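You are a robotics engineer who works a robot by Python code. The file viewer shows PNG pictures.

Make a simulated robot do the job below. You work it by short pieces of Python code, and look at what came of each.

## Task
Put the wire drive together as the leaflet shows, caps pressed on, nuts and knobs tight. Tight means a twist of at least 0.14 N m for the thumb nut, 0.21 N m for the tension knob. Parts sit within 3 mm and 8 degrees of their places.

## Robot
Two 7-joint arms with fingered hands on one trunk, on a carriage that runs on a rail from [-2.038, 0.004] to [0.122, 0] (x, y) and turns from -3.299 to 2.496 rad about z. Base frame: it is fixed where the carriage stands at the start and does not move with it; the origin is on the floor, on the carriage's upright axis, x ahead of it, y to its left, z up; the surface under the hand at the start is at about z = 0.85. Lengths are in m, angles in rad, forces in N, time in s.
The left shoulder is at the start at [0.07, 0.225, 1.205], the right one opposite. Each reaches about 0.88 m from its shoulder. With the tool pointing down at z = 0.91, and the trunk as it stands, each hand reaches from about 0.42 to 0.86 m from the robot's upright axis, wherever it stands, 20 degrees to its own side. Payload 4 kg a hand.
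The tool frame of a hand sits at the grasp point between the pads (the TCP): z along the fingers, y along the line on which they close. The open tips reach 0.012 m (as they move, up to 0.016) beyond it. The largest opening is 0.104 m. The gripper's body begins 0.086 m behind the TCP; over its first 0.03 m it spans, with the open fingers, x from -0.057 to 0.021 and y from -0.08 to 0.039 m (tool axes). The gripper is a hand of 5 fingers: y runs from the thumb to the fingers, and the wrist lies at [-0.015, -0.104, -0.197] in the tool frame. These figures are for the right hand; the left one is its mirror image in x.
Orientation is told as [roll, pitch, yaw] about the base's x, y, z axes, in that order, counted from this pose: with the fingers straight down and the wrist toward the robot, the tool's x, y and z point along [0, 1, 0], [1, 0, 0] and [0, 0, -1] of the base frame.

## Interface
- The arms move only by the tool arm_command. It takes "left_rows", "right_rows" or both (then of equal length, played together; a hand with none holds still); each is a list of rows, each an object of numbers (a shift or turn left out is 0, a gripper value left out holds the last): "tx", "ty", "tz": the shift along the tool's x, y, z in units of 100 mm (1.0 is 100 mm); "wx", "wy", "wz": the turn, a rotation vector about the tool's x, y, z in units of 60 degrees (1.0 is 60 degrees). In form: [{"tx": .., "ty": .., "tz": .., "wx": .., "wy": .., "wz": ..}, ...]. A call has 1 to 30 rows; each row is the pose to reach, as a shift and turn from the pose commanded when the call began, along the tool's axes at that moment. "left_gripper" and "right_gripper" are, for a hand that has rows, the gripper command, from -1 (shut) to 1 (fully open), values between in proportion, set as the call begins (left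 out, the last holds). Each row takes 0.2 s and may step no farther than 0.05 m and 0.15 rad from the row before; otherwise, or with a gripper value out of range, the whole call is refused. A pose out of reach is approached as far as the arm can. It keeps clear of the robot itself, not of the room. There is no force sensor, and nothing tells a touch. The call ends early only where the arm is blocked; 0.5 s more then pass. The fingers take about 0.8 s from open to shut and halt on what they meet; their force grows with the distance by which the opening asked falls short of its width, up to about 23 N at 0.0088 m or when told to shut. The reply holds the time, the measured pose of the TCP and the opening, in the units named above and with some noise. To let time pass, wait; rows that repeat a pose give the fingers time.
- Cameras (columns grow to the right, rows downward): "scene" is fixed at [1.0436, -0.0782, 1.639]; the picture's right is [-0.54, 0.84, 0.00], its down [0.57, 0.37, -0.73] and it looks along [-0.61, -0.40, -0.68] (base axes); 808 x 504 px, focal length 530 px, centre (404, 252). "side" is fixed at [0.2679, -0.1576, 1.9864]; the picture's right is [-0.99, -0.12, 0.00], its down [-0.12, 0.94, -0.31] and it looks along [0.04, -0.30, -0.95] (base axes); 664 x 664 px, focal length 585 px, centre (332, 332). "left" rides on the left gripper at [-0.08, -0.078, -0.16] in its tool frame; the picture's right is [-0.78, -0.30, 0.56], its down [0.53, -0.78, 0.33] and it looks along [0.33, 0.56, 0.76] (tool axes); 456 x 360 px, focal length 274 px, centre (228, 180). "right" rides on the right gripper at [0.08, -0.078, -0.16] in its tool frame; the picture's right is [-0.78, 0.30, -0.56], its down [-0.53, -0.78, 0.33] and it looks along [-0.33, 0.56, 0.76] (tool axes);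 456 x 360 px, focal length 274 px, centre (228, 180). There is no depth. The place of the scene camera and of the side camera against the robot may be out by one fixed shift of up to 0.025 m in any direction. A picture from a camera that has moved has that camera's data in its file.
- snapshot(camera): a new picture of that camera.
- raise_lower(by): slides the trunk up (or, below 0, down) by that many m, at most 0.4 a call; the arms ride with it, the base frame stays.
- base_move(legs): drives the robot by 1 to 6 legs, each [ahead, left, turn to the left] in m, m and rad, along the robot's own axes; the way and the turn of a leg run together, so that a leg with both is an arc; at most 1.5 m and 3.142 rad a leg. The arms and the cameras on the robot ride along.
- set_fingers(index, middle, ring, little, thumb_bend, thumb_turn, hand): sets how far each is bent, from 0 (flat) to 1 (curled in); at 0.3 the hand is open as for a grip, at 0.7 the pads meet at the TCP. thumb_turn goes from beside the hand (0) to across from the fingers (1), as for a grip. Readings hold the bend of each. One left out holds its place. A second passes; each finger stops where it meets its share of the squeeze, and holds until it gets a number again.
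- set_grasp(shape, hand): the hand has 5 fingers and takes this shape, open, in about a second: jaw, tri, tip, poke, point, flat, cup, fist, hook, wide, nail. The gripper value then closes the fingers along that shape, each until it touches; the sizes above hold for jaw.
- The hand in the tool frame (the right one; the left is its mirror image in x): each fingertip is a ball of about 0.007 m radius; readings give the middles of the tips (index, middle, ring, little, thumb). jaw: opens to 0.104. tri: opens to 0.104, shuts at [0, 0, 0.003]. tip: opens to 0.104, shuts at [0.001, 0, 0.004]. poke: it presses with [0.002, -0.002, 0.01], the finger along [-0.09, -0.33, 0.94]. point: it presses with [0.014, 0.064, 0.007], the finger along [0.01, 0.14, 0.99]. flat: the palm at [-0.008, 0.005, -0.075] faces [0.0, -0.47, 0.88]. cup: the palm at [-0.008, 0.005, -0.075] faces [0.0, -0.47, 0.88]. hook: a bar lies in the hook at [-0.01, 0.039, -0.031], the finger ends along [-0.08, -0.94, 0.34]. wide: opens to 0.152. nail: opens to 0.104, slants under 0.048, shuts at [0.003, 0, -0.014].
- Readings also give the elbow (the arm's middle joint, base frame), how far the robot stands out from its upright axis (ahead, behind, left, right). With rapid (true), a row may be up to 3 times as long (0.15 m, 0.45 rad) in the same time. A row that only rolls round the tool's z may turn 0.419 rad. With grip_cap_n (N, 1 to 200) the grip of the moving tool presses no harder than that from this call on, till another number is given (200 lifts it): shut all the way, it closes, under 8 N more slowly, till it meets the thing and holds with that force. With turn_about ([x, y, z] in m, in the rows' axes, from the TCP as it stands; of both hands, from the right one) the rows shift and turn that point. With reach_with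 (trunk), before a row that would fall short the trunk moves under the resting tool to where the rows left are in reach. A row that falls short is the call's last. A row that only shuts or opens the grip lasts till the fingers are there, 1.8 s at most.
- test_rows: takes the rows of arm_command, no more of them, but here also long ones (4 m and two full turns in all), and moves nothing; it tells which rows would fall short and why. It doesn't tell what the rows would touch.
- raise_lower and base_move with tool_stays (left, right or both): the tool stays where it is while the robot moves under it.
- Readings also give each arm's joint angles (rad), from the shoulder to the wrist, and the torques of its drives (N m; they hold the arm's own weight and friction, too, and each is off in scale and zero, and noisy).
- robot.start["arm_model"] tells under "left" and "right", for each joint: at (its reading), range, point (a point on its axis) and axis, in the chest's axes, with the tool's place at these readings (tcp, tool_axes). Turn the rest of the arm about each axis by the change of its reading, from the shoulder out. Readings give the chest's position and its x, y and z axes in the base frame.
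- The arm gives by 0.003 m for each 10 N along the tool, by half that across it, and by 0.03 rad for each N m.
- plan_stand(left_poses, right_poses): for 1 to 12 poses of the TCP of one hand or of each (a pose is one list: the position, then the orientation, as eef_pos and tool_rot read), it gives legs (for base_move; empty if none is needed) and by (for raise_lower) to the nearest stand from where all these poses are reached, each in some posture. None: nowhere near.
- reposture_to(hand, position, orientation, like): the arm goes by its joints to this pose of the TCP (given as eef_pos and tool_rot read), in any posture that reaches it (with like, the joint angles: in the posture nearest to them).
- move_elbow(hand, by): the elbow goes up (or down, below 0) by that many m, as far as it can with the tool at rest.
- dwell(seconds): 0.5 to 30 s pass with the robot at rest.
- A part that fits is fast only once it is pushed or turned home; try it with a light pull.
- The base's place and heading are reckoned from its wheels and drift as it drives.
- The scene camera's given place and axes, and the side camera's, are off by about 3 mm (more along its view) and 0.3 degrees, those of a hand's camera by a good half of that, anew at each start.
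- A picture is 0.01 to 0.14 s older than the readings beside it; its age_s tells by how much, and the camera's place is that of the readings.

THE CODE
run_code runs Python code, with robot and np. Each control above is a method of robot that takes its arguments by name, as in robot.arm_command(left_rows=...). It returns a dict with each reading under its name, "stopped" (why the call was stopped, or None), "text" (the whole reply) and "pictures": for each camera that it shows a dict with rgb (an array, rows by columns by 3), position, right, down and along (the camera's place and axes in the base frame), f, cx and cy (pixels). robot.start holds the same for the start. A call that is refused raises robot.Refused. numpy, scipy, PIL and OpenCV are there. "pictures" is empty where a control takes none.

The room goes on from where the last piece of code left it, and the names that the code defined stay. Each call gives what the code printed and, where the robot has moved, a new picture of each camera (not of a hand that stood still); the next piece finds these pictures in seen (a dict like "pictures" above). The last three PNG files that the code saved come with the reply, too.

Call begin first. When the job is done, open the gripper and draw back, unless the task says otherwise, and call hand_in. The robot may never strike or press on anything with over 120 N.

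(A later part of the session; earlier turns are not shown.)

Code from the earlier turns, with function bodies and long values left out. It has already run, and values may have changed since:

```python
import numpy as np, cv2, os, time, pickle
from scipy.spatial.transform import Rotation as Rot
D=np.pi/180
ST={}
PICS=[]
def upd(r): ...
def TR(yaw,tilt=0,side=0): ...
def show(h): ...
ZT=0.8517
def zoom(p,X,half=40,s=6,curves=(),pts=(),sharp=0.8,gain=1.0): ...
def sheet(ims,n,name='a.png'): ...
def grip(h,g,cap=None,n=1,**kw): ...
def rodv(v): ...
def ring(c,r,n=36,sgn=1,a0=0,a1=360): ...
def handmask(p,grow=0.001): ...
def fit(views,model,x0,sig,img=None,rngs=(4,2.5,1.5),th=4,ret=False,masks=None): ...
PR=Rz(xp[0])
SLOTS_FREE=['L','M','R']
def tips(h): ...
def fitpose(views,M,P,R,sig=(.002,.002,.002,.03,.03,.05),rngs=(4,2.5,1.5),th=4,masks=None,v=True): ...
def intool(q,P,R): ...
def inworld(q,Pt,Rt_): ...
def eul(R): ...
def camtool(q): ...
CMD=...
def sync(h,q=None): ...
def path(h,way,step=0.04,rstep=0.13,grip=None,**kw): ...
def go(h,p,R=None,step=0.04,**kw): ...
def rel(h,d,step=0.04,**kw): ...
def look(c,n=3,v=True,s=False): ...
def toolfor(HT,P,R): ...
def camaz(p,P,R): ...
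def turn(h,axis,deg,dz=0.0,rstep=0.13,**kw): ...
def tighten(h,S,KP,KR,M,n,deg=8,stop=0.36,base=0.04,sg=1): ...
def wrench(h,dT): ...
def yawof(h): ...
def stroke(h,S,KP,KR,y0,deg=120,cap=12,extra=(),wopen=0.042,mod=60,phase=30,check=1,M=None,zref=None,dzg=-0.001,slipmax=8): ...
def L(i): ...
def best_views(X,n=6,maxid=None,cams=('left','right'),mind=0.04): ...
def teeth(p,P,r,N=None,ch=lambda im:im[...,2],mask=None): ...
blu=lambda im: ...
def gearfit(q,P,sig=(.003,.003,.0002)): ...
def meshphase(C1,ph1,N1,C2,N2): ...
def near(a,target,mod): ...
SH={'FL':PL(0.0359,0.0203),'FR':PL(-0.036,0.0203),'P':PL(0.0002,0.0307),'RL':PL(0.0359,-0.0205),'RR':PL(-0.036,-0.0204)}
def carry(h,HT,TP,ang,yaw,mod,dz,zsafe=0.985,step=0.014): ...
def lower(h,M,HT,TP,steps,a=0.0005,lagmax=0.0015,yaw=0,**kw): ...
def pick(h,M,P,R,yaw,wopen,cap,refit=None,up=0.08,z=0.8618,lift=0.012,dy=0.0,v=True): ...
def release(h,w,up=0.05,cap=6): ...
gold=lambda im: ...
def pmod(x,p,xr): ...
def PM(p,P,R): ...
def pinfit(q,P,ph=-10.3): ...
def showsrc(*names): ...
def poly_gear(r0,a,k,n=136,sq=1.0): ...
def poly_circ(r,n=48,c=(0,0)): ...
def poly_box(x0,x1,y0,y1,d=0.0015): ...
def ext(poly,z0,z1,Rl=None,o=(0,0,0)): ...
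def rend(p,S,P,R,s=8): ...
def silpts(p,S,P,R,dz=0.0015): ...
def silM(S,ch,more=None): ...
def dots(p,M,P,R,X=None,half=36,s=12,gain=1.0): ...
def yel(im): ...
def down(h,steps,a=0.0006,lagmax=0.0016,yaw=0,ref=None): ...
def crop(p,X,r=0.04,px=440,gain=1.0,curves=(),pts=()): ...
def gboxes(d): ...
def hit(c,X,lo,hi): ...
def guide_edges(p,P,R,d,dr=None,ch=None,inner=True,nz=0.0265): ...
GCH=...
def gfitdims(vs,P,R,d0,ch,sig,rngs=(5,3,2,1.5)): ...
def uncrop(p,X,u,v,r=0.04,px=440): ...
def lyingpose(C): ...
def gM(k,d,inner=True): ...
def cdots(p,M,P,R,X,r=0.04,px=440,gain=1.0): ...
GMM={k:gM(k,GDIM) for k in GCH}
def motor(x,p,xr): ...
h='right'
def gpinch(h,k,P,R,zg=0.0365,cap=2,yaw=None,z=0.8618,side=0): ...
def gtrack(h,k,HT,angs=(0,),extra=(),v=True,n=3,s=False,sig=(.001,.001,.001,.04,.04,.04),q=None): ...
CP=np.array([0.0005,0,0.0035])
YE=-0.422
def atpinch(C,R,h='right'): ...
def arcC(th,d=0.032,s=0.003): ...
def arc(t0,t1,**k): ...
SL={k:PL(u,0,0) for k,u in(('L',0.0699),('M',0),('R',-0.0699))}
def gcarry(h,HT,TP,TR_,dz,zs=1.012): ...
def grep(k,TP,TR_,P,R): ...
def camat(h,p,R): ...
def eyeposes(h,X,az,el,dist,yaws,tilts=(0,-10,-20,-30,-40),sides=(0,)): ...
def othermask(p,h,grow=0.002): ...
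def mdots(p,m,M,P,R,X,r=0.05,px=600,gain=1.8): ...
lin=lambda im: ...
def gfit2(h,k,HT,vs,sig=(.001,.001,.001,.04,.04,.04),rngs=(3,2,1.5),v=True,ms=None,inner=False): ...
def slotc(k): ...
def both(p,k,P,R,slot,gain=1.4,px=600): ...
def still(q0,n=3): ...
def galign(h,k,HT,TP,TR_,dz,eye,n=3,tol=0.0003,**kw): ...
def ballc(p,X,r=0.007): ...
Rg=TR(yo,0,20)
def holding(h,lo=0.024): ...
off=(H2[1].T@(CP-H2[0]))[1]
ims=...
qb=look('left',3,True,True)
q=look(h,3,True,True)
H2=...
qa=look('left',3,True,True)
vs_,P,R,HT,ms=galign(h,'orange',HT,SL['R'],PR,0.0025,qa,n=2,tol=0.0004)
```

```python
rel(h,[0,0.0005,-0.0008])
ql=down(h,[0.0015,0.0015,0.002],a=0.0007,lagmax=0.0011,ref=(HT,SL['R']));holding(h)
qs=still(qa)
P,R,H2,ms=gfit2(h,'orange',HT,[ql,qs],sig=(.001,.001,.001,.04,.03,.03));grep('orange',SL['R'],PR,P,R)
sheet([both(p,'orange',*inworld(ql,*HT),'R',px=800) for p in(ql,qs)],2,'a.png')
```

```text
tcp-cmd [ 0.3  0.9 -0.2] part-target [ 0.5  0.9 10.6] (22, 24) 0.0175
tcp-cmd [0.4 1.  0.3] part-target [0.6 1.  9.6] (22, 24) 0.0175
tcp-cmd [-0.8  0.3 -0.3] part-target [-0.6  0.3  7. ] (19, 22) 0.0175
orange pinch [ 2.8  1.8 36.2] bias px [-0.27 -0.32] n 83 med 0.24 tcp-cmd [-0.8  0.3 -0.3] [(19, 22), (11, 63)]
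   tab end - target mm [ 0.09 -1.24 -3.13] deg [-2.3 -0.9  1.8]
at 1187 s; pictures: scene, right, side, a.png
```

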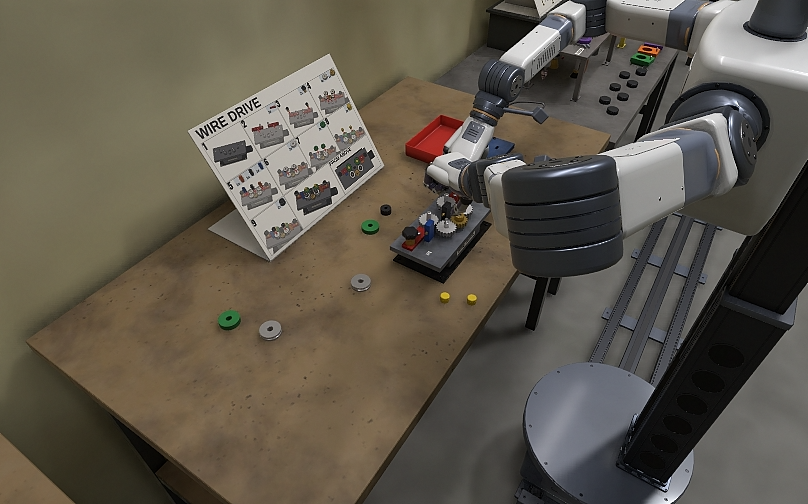

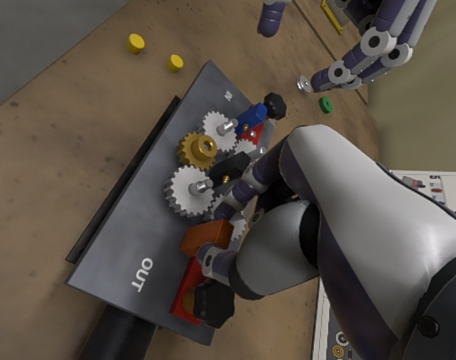

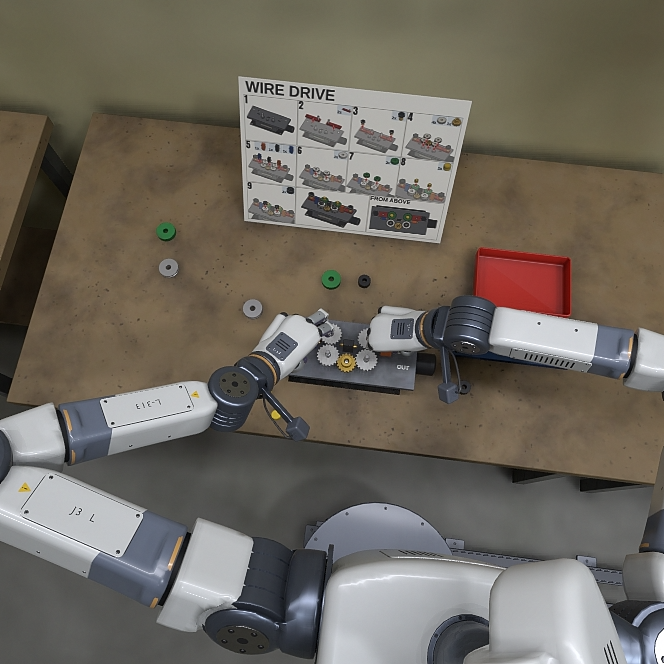

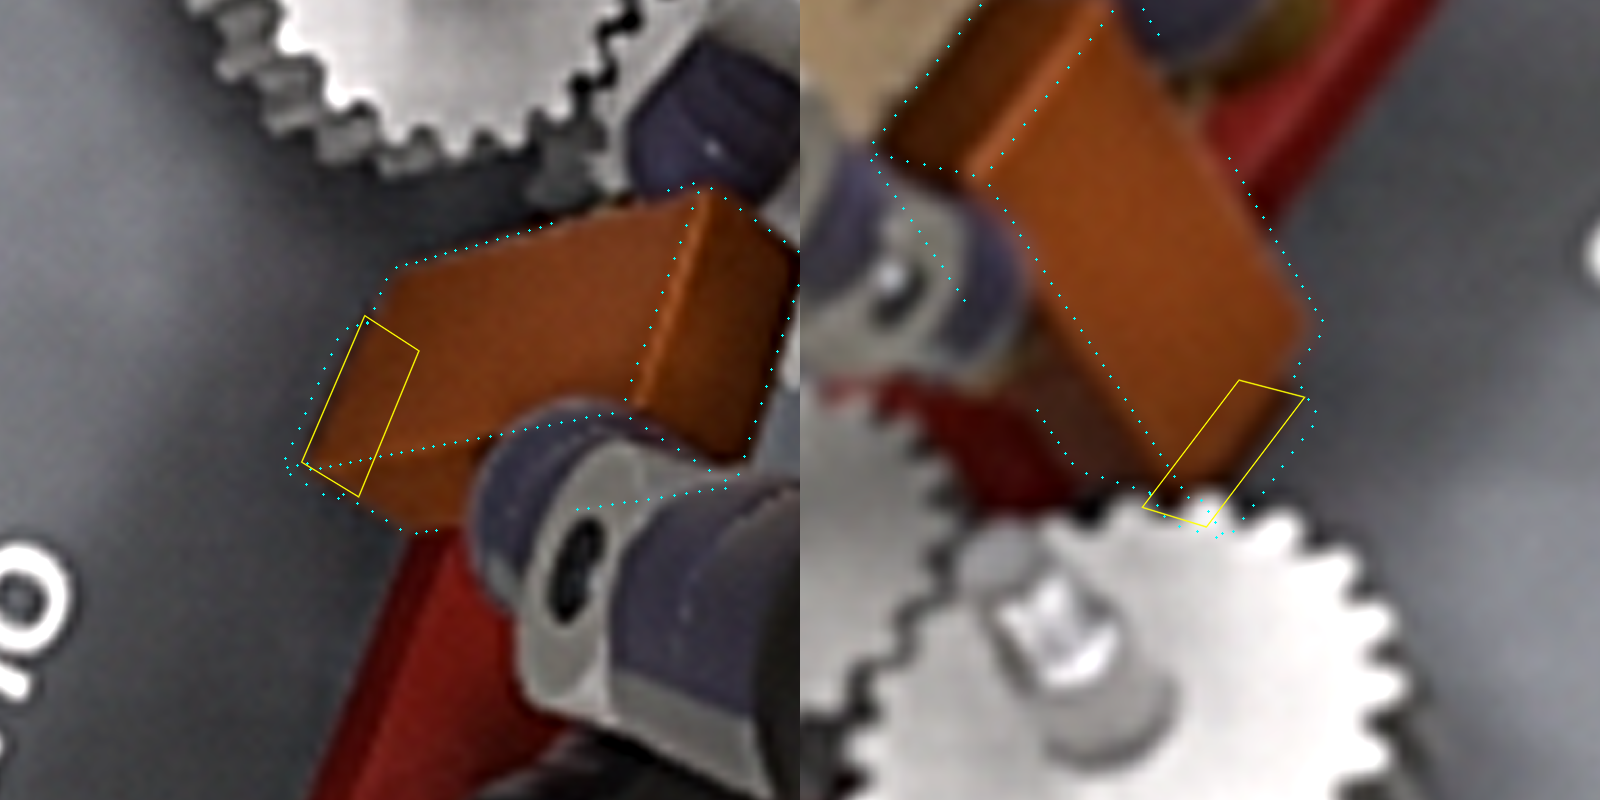

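```python
ql=down(h,[0.0025,0.0025,0.002,-0.001,-0.001],a=0.0005,lagmax=0.0014,ref=(HT,SL['R']))
z=(inworld(ql,*HT)[0]-SL['R'])[2]
if z<0.0012:
    release(h,0.029,0.07,cap=5)
    go(h,(0.14,-0.50,1.03),TR(-12,-10))
    q=look(h,3,True,True);qs=still(qa)
    ims=[]
    for k,s in(('orange','R'),('black','M'),('blue','L')):
        P,R=fitpose([q,qs],GMM[k],SL[s],PR,sig=(.001,.001,.001,.03,.03,.03),rngs=(2,1.5));print(k,np.round((P+R@[0,0,0.0432]-SL[s])*1e3,1),eul(R))
        ims+=[cdots(p,GMM[k],SL[s],PR,SL[s]+[0,0,0.02],0.04,300,1.5) for p in(q,qs)]
    sheet(ims,6,'a.png')
RD={'g1':np.array([0.475,-0.549,ZT+0.006]),'g2':np.array([0.663,-0.617,ZT+0.006]),'n1':np.array([0.324,-0.633,ZT+0.006]),'n2':np.array([0.686,-0.699,ZT+0.006])}
RV={k:best_views(X,6) for k,X in RD.items()}
sheet([crop(p,RD[k],0.03,300,1.2) for k in RD for p in (RV[k]+RV[k][:1]*6)[:6]],6,'b.png')
```

```text
tcp-cmd [ 0.2  1.  -0.1] part-target [0.4 1.  4.7] (19, 21) 0.0175
tcp-cmd [-0.8  0.5 -0.2] part-target [-0.6  0.5  2.1] (18, 21) 0.0175
tcp-cmd [-0.7  0.6  0. ] part-target [-0.5  0.6  0.3] (17, 21) 0.0175
tcp-cmd [-0.7  0.6  0.9] part-target [-0.5  0.6  0.2] (17, 21) 0.0175
tcp-cmd [-0.9  0.6 -0.9] part-target [-0.7  0.6 -2.6] (15, 21) 0.017
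look right (55, 61) TCP [ 139.5 -497.8 1028. ] -cmd mm [-0.5  2.2 -2. ] mrad [ 1.9 -3.  -2.5] w 0.0313
 fit n 200 med px 0.16 d mm [ 0.84 -0.48  0.21] deg [-1.1 -1.   1.6] sd [0.09 0.05 0.07] [0.1 0.1 0.2]
orange [ 0.1  0.3 43.4] [-1.1 -1.   1.5]
 fit n 194 med px 0.17 d mm [ 0.39 -0.39 -0.22] deg [-0.   0.7 -1.1] sd [0.07 0.06 0.08] [0.1 0.1 0.2]
black [ 0.9 -0.4 43. ] [-0.   0.7 -1.2]
 fit n 199 med px 0.16 d mm [ 0.03 -0.5  -0.65] deg [-0.3  0.5  0.7] sd [0.06 0.08 0.11] [0.2 0.1 0.2]
blue [ 0.4 -0.3 42.5] [-0.3  0.5  0.6]
at 1197 s; pictures: scene, right, side, a.png, b.png
```

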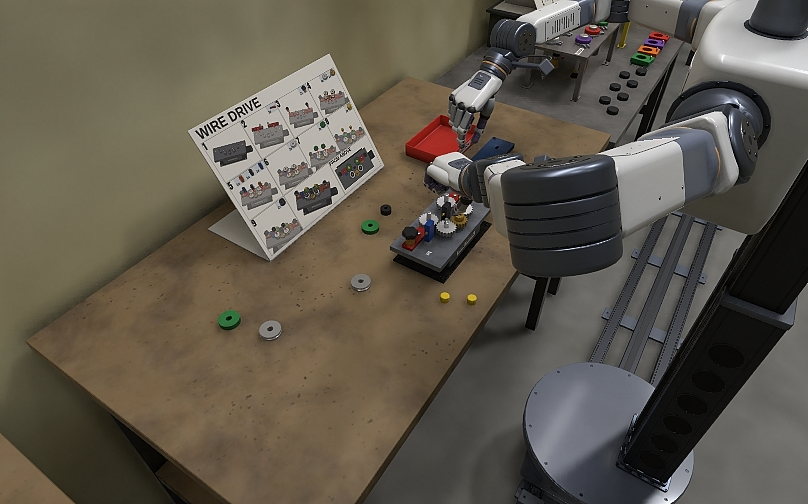

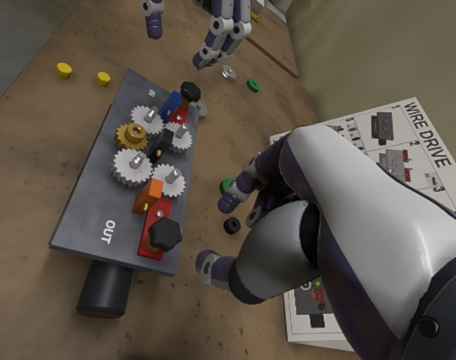

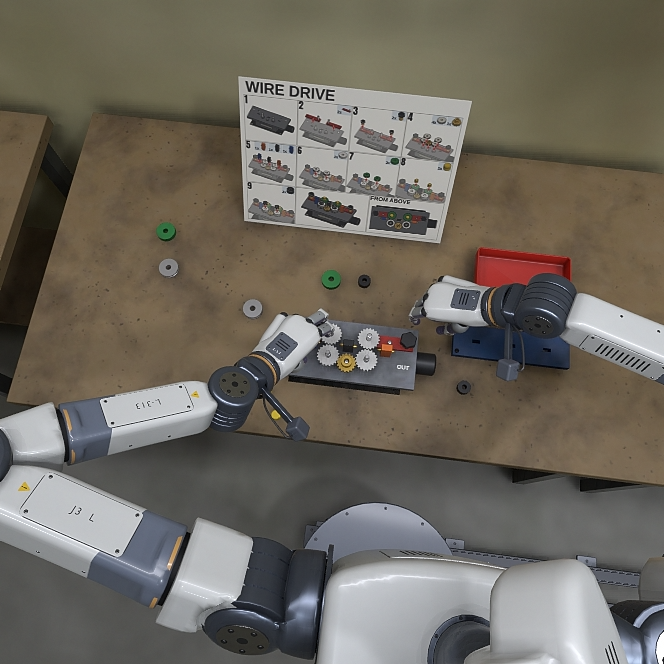

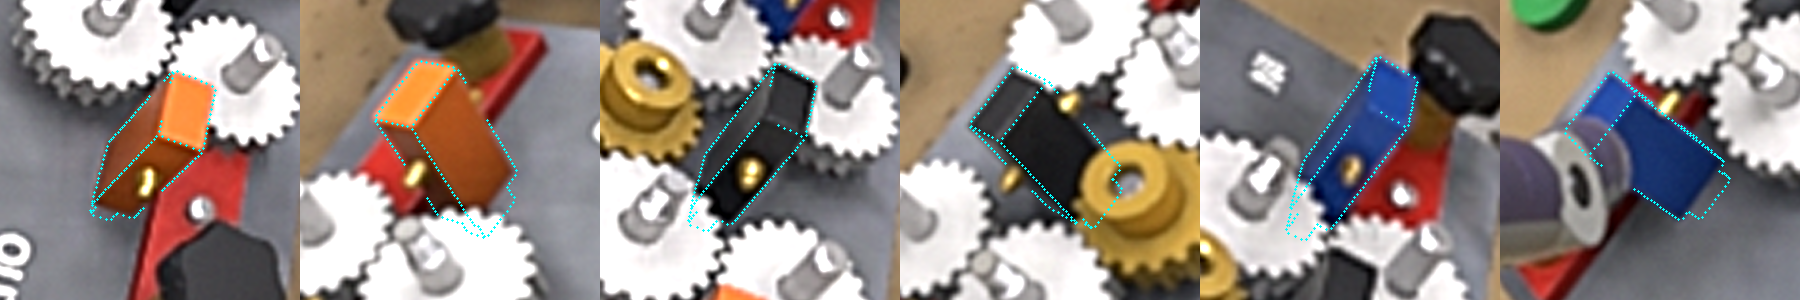

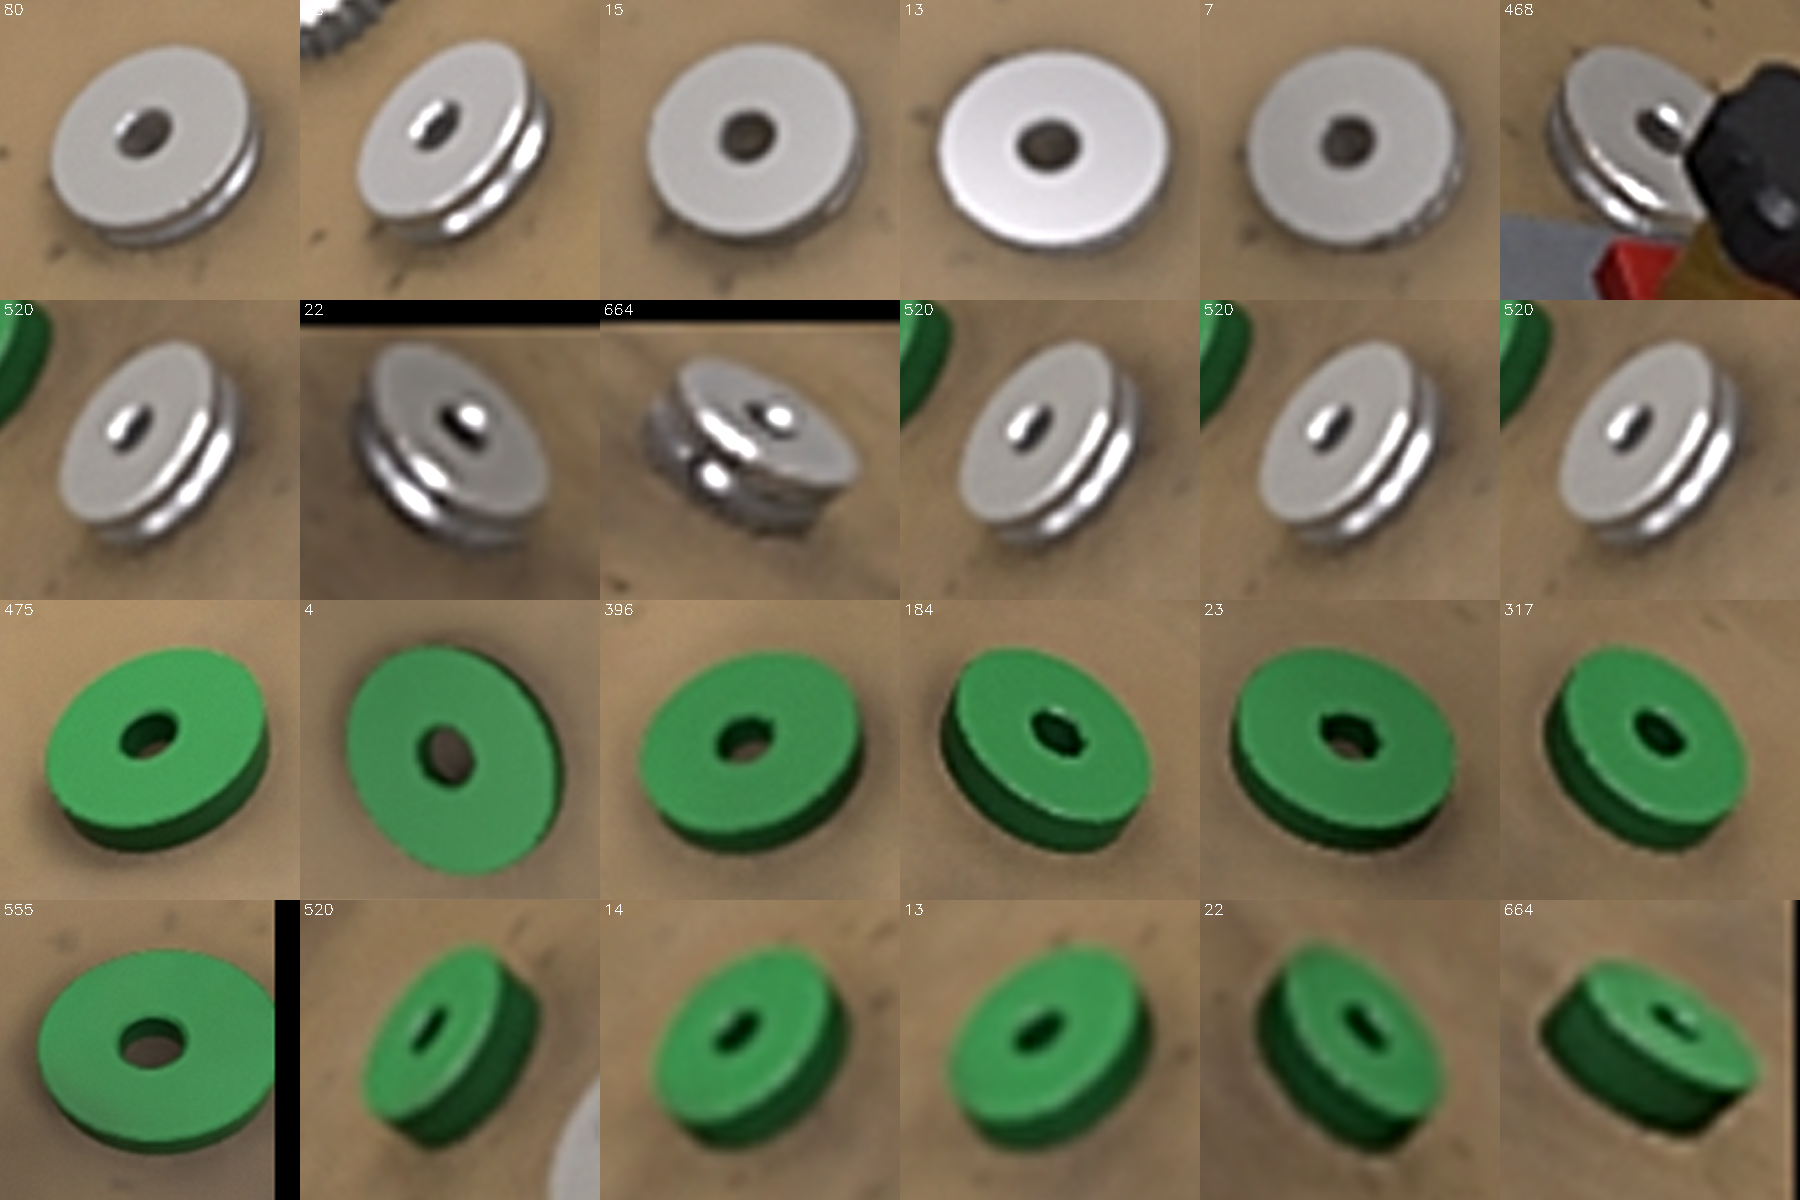

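```python
grn=lambda im:im[...,1]-0.5*(im[...,0]+im[...,2])
gch=lambda im:im[...,1]
def rollmodel(green):
    def m(x,p,xr):
        xr=x if xr is None else xr
        az,_=camaz(p,xr[:3],np.eye(3))
        if green: return [(ring(x[:3],x[3],30,1,az+100,az+260),1,grn),(ring(x[:3],x[3],24,1,az-70,az+70),1,gch),(ring(x[:3],x[4],20),-1,gch),(ring([x[0],x[1],ZT],x[3],20,1,az-60,az+60),1,grn)]
        return [(ring(x[:3],x[3],30,1,az+100,az+260),1,blu),(ring(x[:3],x[4],20),-1,blu)]
    return m
RP={}
for k in RD:
    vs=[p for p in RV[k] if p['id'] not in(468,664)]
    if k=='g2': vs+=[L(555),L(551)]
    x=fit(vs,rollmodel(k[0]=='n'),np.r_[RD[k][:2],ZT+0.012,0.0198,0.0048],(.003,.003,.002,.001,.001),rngs=(5,3,2,1.5));RP[k]=x[:3]
    print(k,np.round(x[:2],4),'top',round((x[2]-ZT)*1e3,2),'R',np.round(x[3:]*1e3,2),fit.info['n'],round(fit.info['med'],2))
```

```text
g1 [ 0.4741 -0.5482] top 11.96 R [19.67  5.32] 250 0.07
g2 [ 0.6625 -0.6165] top 11.9 R [19.81  5.69] 98 0.09
n1 [ 0.324  -0.6322] top 11.14 R [19.74  5.2 ] 552 0.15
n2 [ 0.6857 -0.6988] top 11.15 R [19.7   4.97] 456 0.22
at 1197 s; pictures: none, as the robot has not moved
```

```python
def RM(green):
    def M(p,P,R):
        az,_=camaz(p,P,R);o=(0,0,0)
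        if green: return [(ring(o,0.01972,36,1,az+80,az+280),1,grn),(ring(o,0.0197,28,1,az-70,az+70),1,gch),(ring(o,0.0051,20),-1,gch),(ring((0,0,-0.0113),0.0197,20,1,az-60,az+60),1,grn)]
        return [(ring(o,0.01968,40,1,az+70,az+290),0,None),(ring(o,0.0053,20),-1,blu),(ring(o,0.0198,24,1,az-70,az+70),1,blu)]
    return M
SM,NM=RM(0),RM(1)
def refitter(M): return lambda q,P:fitpose(q,M,P,np.eye(3),sig=(.003,.003,.0002,.002,.002,.001),rngs=(4,2.5,1.5),v=False)
h='left'
go('right',(0.12,-0.52,1.03),TR(-12,-24))
go(h,(0.45,-0.52,1.02),TR(-100))
q,P2,R2,HT=pick(h,SM,RP['g1'],np.eye(3),-90,0.047,6,refit=refitter(SM))
sheet([dots(q,SM,P2,R2,None,50,8)],1,'a.png')
```

```text
look left (7, 23) TCP [ 474.3 -548.9  862.4] -cmd mm [ 0.6 -0.9  0.9] mrad [ 0.2  3.7 -2.2] w 0.0465
look left (8, 23) TCP [ 474.5 -549.   862. ] -cmd mm [ 1.3 -1.8  1.1] mrad [-1.   2.5 -2.4] w 0.0465
[[-9.3, 24.4, 3.6], [9.2, 23.3, 4.0], [0.1, -25.1, 3.2]] 0.0343
multi n 41 med 0.15 [ 0.4734 -0.547   0.8638] [-0.2 -0.2  0. ]
multi n 31 med 0.16 [ 0.4735 -0.5467  0.8757] [-1.2  1.8  5.9]
in tool [ 0.1  0.1 -1.9] tilt [1.7 1.4] [[-9.3, 24.4, 3.6], [9.2, 23.3, 4.0], [0.1, -25.1, 3.2]] 0.0342
at 1206 s; pictures: scene, right, left, side, a.png
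```

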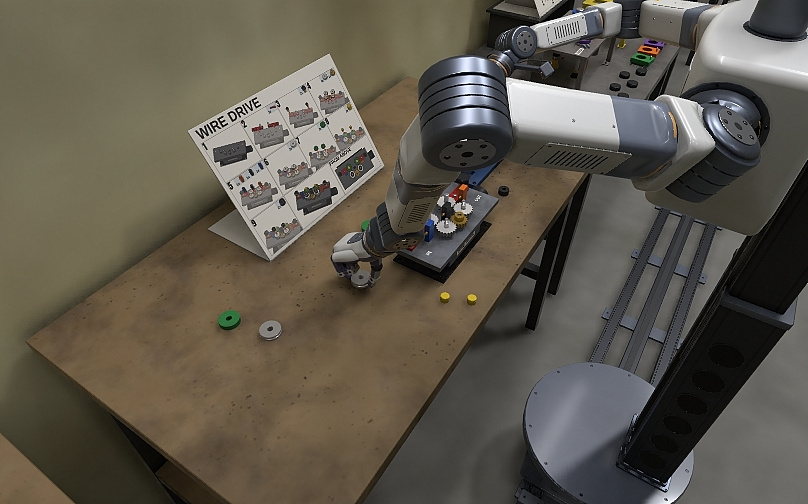

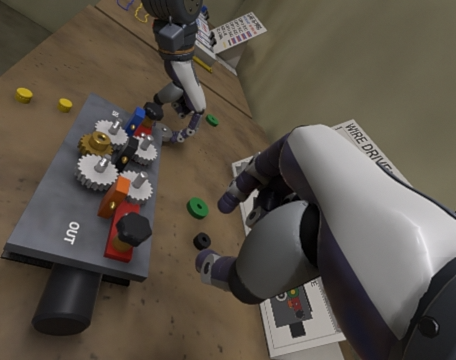

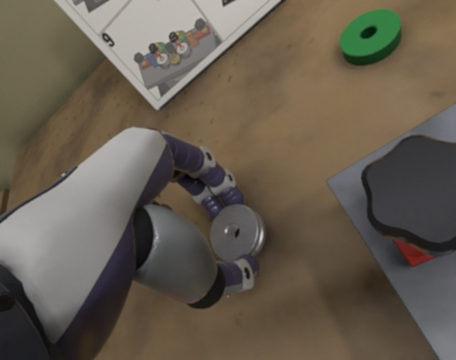

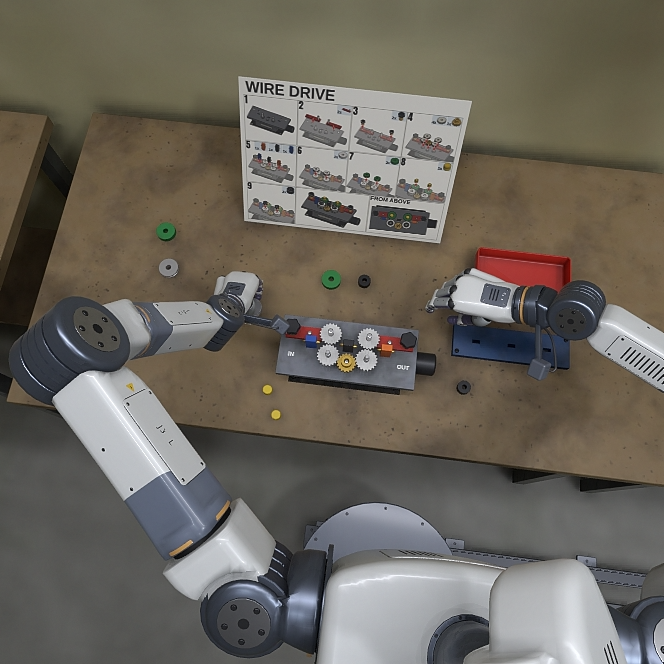

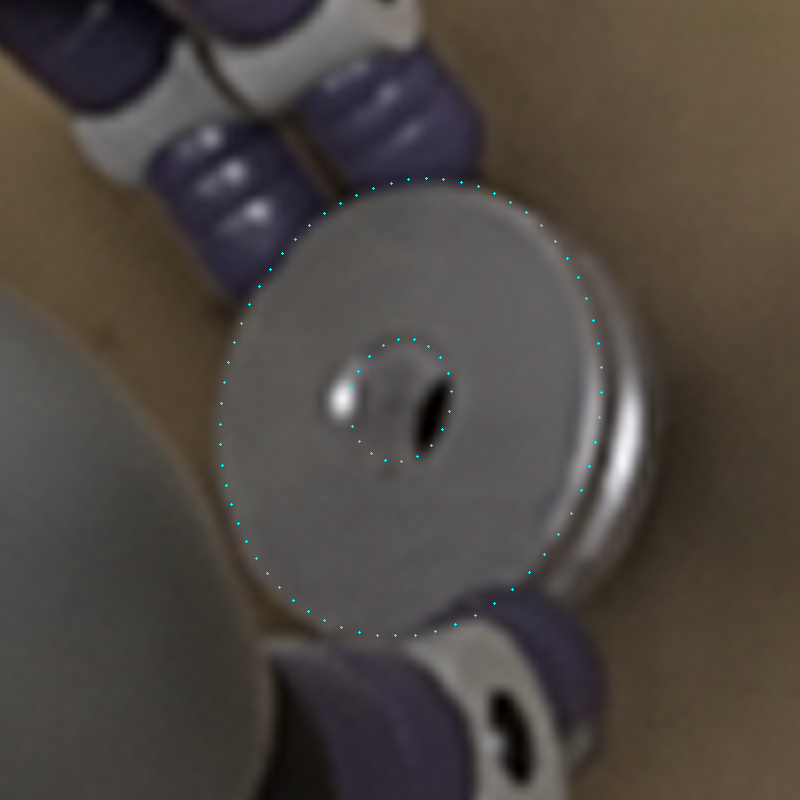

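```python
def rmeas(h,M,HT,TP,eye=None,sig=(.0007,.0007,.0005,.015,.015,.001),s=False,n=3,rngs=(2.5,1.5),v=True):
    q=look(h,n,False,s);vs=[q]+([still(eye,n)] if eye else [])
    ms=[handmask(p) if p is q else np.maximum(handmask(p),othermask(p,h,0)) for p in vs]
    P,R=fitpose(vs,M,*inworld(q,*HT),sig=sig,rngs=rngs,masks=ms,v=False);H=intool(q,P,R)
    if v:print('part-target',np.round((P-TP)*1e3,2),'tilt',np.round(R[:2,2]/D,1),'in tool',np.round(H[0]*1e3,1),'tcp-cmd',np.round((camtool(q)[0]-CMD[h][0])*1e3,1),'n',fit.info['n'],'med %.2f'%fit.info['med'],q['nf'])
    return vs,P,R,H
def uprt(R):
    z=R[:,2];ax=np.cross(z,[0,0,1.]);return rodv(ax/np.linalg.norm(ax)*np.arcsin(np.linalg.norm(ax)))@R if np.linalg.norm(ax)>1e-9 else R
def ralign(h,M,HT,TP,dz,eye,n=2,tol=0.0004,**kw):
    for i in range(n+1):
        vs,P,R,H2=rmeas(h,M,HT,TP,eye,s=True,**kw);e=P-TP-[0,0,dz]
        HT=((HT[0]+H2[0])/2,Rot.from_matrix([HT[1],H2[1]]).mean().as_matrix()) if i else H2
        if i==n or(np.linalg.norm(e[:2])<tol and abs(e[2])<0.001 and np.linalg.norm(R[:2,2])<1.2*D):break
        go(h,*toolfor(HT,TP+[0,0,dz],uprt(inworld(vs[0],*HT)[1])),0.004)
    return vs,P,R,HT
pt,Rt=camtool(q);HT=(HT[0],Rt.T)
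RT=SH['FR']+[0,0,0.0294]
carry(h,HT,RT,0,-90,0,0.030,zsafe=0.995);holding(h,0.04)
qe=look('right',3,True,True)
vs_,P,R,HT=ralign(h,SM,HT,RT,0.0255,qe)
show(h)
sheet([dots(p,SM,P,R,P-[0,0,0.01],50,8,1.2) for p in vs_],2,'a.png')
```

```text
off by [-0.0006  0.0005 -0.0104] [-0.0032  0.0047  0.0002]
look right (33, 48) TCP [ 119.3 -520.1 1029.9] -cmd mm [-0.7 -0.1 -0.1] mrad [ 0.9  0.2 -0.8] w 0.0313
part-target [ 0.65 -1.24 38.68] tilt [-2.8  0.2] in tool [ 0.2  0.2 -0.6] tcp-cmd [0. 0. 0.] n 96 med 0.12 (22, 47)
part-target [ 0.99  0.44 25.82] tilt [0. 0.] in tool [ 0.3  0.1 -0.7] tcp-cmd [0. 0. 0.] n 97 med 0.12 (23, 40)
part-target [ 1.73  0.07 25.32] tilt [ 0.8 -0.3] in tool [ 0.9  0.2 -0.6] tcp-cmd [0. 0. 0.] n 99 med 0.15 (22, 39)
left [ 0.2371 -0.4495  0.9676] [ -2.7   0.3 -90.1] w 0.0321 q [-1.173, 2.557, 0.777, 2.316, 0.693, -1.08, 2.068] elbow [0.5173, -0.3464, 1.3558]
at 1216 s; pictures: scene, left, side, a.png
```

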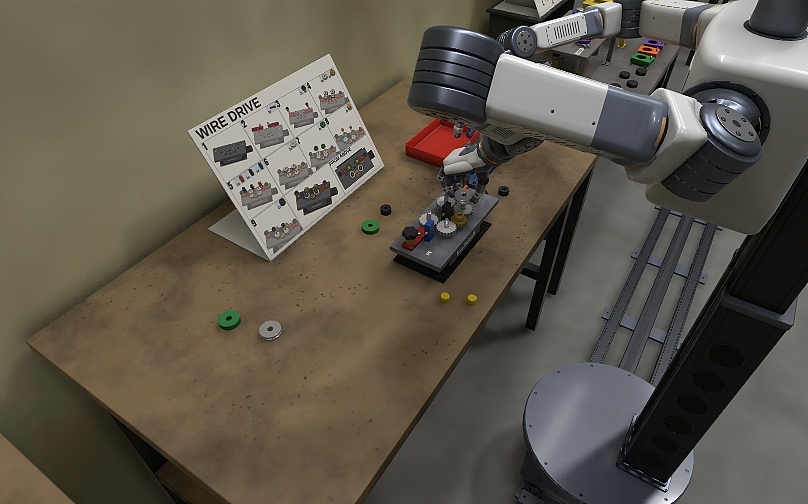

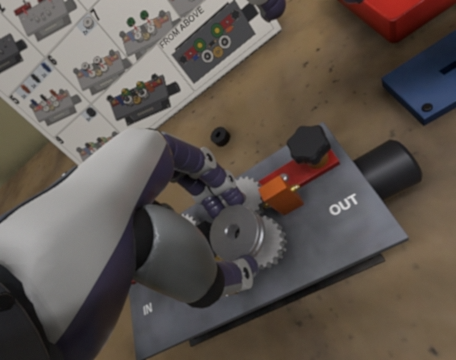

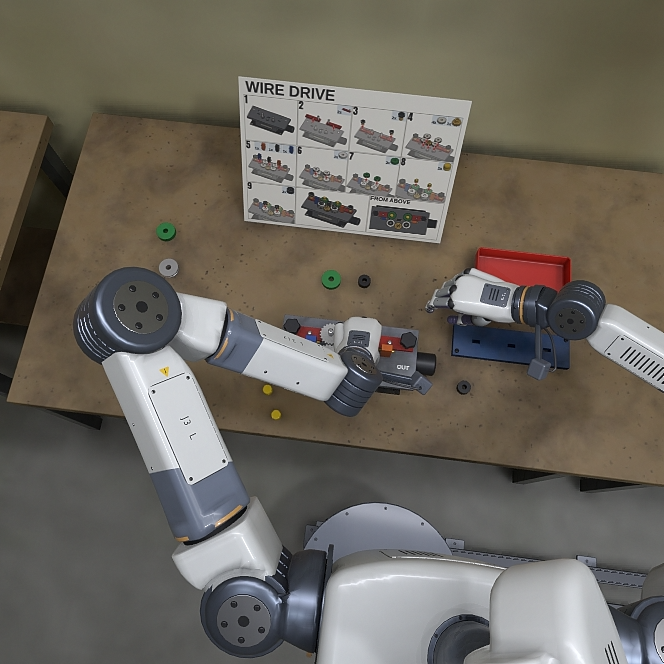

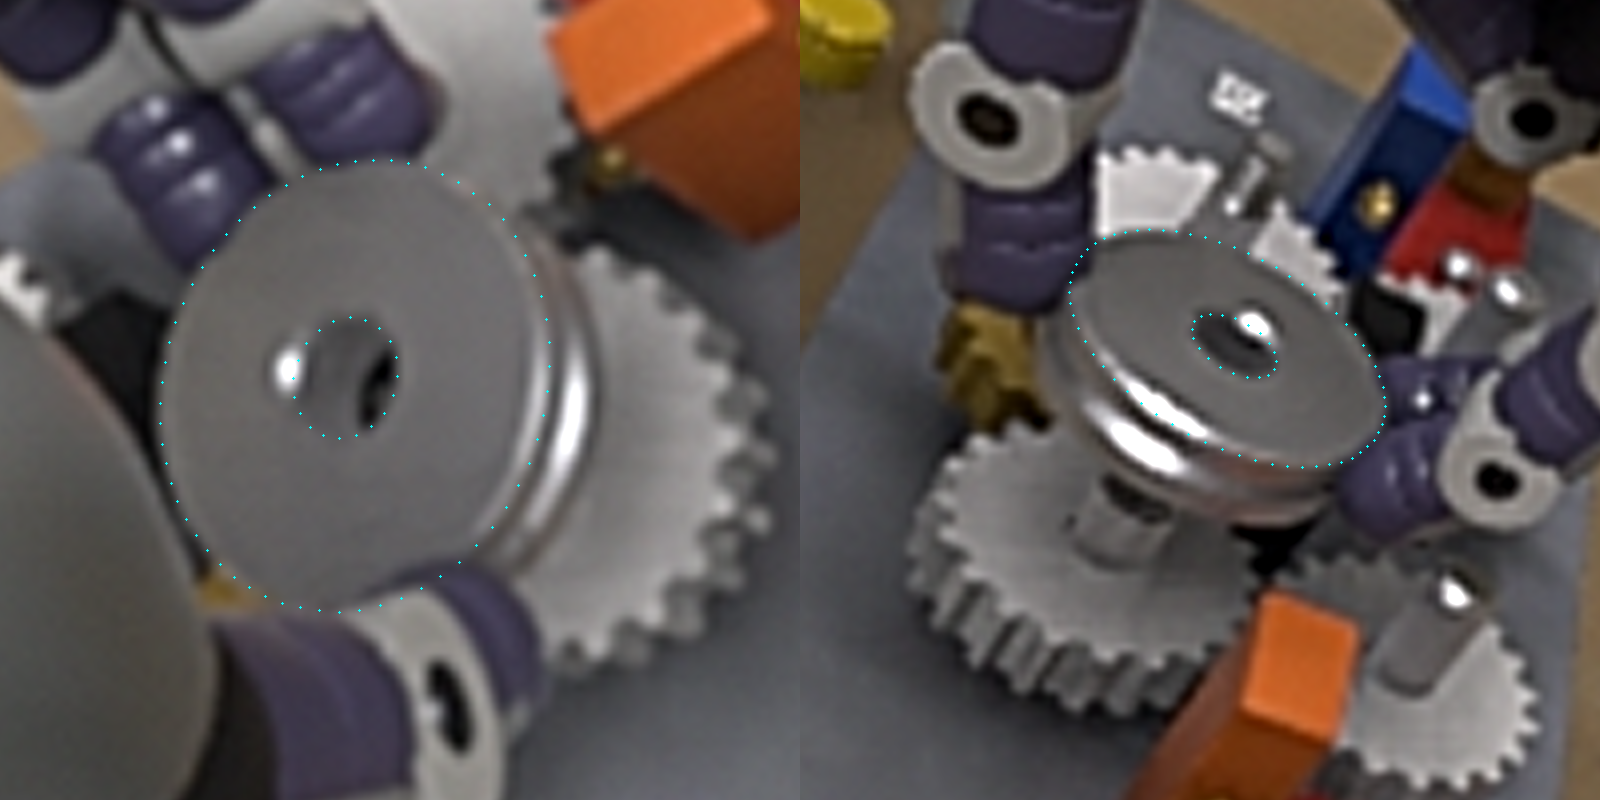

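```python
print([j['range'] for j in robot.start['arm_model']['left']['joints']] if isinstance(robot.start['arm_model']['left'],dict) and 'joints' in robot.start['arm_model']['left'] else robot.start['arm_model']['left'])
print(ST['chest position'])
ids=[p['id'] for p in PICS[-16:] if p['cam']=='left'];print([(i,np.round(PICS[i]['tp'],3).tolist()) for i in ids])
ig=[i for i in ids if PICS[i]['tp'][2]<0.865][-1]
ims=[]
for i in(ig,ids[-1]):
    im=zoom(PICS[i],(238,232),36,12,gain=1.3)
    for g in range(0,864,48): cv2.line(im,(g,0),(g,863),(0,255,255),1);cv2.line(im,(0,g),(863,g),(0,255,255),1)
    ims.append(im)
sheet(ims,2,'a.png')
```

```text
{'at': [1.44461, -0.17244, -0.75136, 1.23849, 0.44279, -1.92649, 0.83008], 'range': [[-1.15192, 2.96706], [-0.40143, 2.56563], [-2.56563, 2.56563], [0.03491, 2.51327], [-2.86234, 2.86234], [-2.00713, 2.00713], [-3.00197, 3.00197]], 'point': [[0.07, 0.155, 0.0], [0.07, 0.225, 0.0], [0.1697, 0.2075, -0.0126], [0.4018, 0.1532, -0.0274], [0.4507, 0.0835, 0.0329], [0.5151, -0.067, 0.1763], [0.5482, -0.067, 0.1324]], 'axis': [[0.0, -1.0, 0.0], [0.1259, 0.0, 0.992], [-0.9773, 0.1716, 0.124], [-0.2104, -0.7199, -0.6614], [-0.2959, 0.6917, -0.6588], [-0.5892, -0.675, -0.4441], [-0.6018, -0.0001, 0.7987]], 'slides': [False, False, False, False, False, False, False], 'tcp': [0.6195, -0.082, -0.021], 'tool_axes': [[-0.0002, 1.0, 0.0], [1.0, 0.0002, -0.0001], [-0.0001, 0.0, -1.0]]}
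[0.1182, -0.0001, 1.2566]
[(690, [0.331, -0.44, 1.024]), (691, [0.476, -0.548, 0.892]), (692, [0.472, -0.548, 0.863]), (693, [0.475, -0.548, 0.862]), (694, [0.475, -0.548, 0.862]), (695, [0.474, -0.548, 0.862]), (696, [0.473, -0.545, 0.874]), (698, [0.236, -0.451, 0.982]), (700, [0.237, -0.449, 0.968]), (702, [0.237, -0.45, 0.968])]
at 1216 s; pictures: a.png
```

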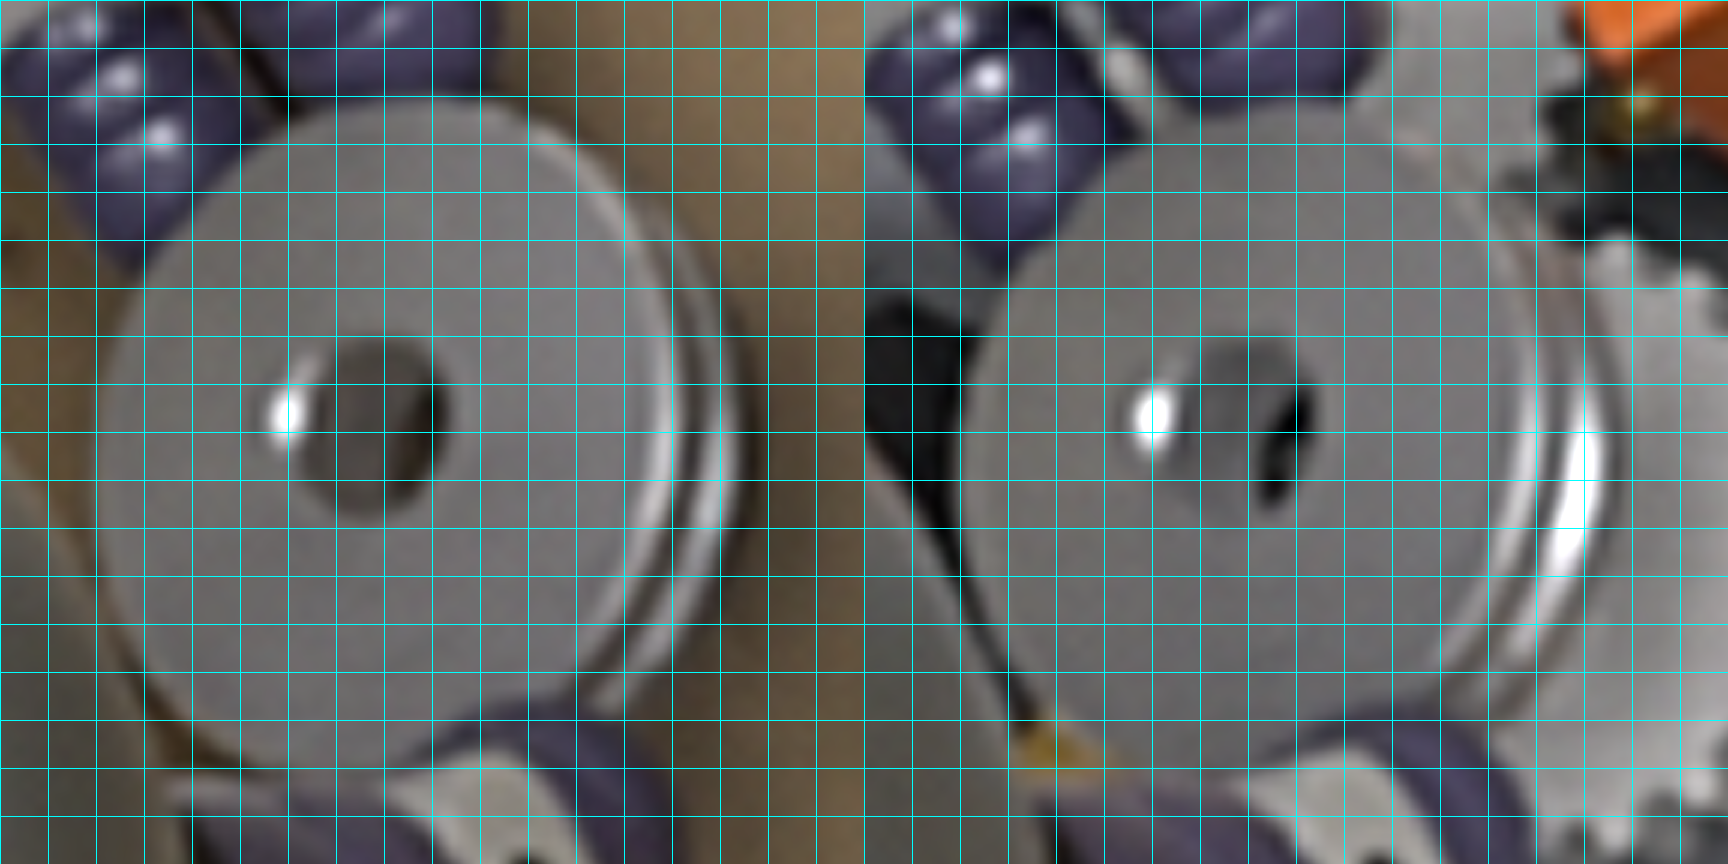

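```python
rel(h,[0,0,0.03],0.008)
r=upd(robot.move_elbow(hand=h,by=-0.12));print(r['stopped']);show(h);print(ST['chest position']);holding(h,0.04)
```

```text
None
left [ 0.2357 -0.4491  0.9979] [ -2.8   0.4 -90.1] w 0.0316 q [-1.155, 2.494, 0.881, 2.342, 0.799, -1.131, 1.96] elbow [0.5362, -0.3323, 1.3588]
[0.1192, -0.0002, 1.2577]
at 1218 s; pictures: scene, left, side
```

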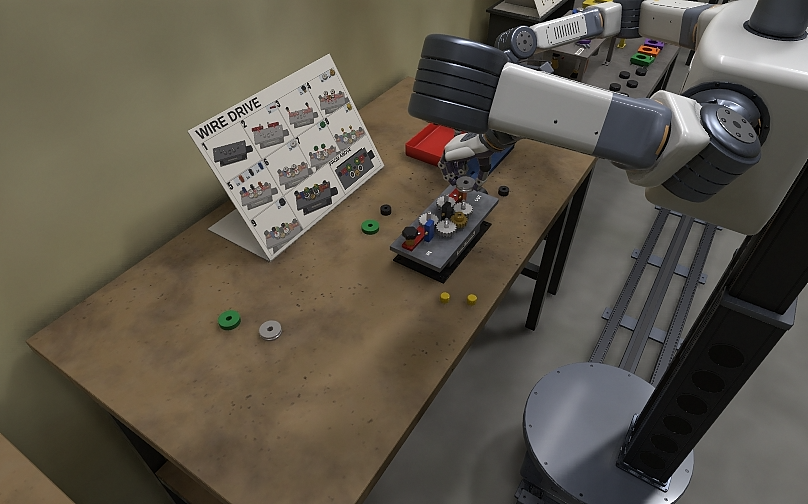

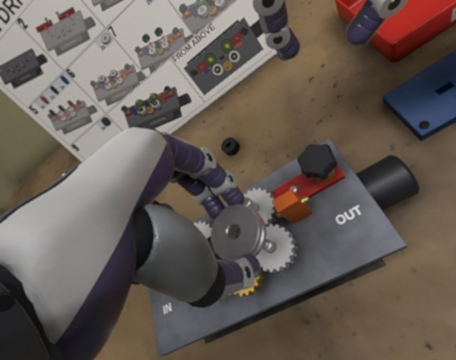

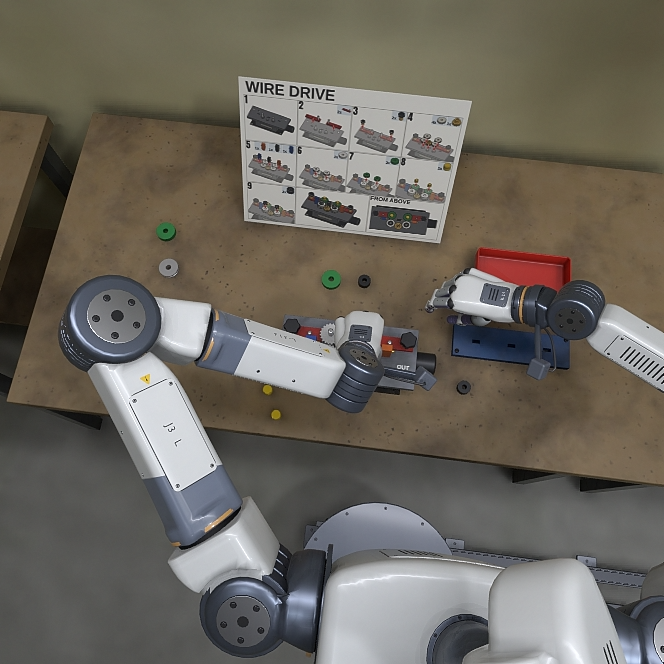

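```python
sync(h)
path(h,[((0.236,-0.45,1.0),TR(-90),0.01),((0.50,-0.52,1.0),TR(-90),0.014),((0.50,-0.52,0.885),TR(-90),0.012)]);holding(h,0.04)
q=look(h,2,True,True);go(h,(0.50,-0.52,0.866),TR(-90),0.004);q=look(h,2,True,True);go(h,(0.50,-0.52,0.8615),TR(-90),0.002);q=look(h,2)
release(h,0.047,0.10)
go(h,(0.55,-0.45,1.08),TR(-90))
r=upd(robot.reposture_to(hand=h,position=[0.55,-0.45,1.08],orientation=[0,0,-100*D],like=[1.2,1.1,-1.4,1.9,1.0,-0.7,0.6]));print(r['stopped']);sync(h);show(h);print(ST['chest position'])
```

```text
look left (13, 4) TCP [ 498.7 -522.   885.1] -cmd mm [-1.3 -2.   0.1] mrad [-1.1  1.7 -2.5] w 0.0318
look left (13, 4) TCP [ 500.6 -520.6  865.2] -cmd mm [ 0.6 -0.6 -0.8] mrad [-2.2  1.8 -2.5] w 0.0331
look left (11, 4) TCP [ 499.9 -519.5  862.8] -cmd mm [-0.1  0.5  1.3] mrad [ 1.9 -6.8  7.6] w 0.033
None
left [ 0.55   -0.4505  1.0797] [  -0.1    0.  -100. ] w 0.0469 q [1.196, 1.723, -1.157, 2.082, 1.494, -0.951, 0.246] elbow [0.6822, -0.0415, 1.2725]
[0.1185, -0.0012, 1.2529]
at 1238 s; pictures: scene, left, side
```

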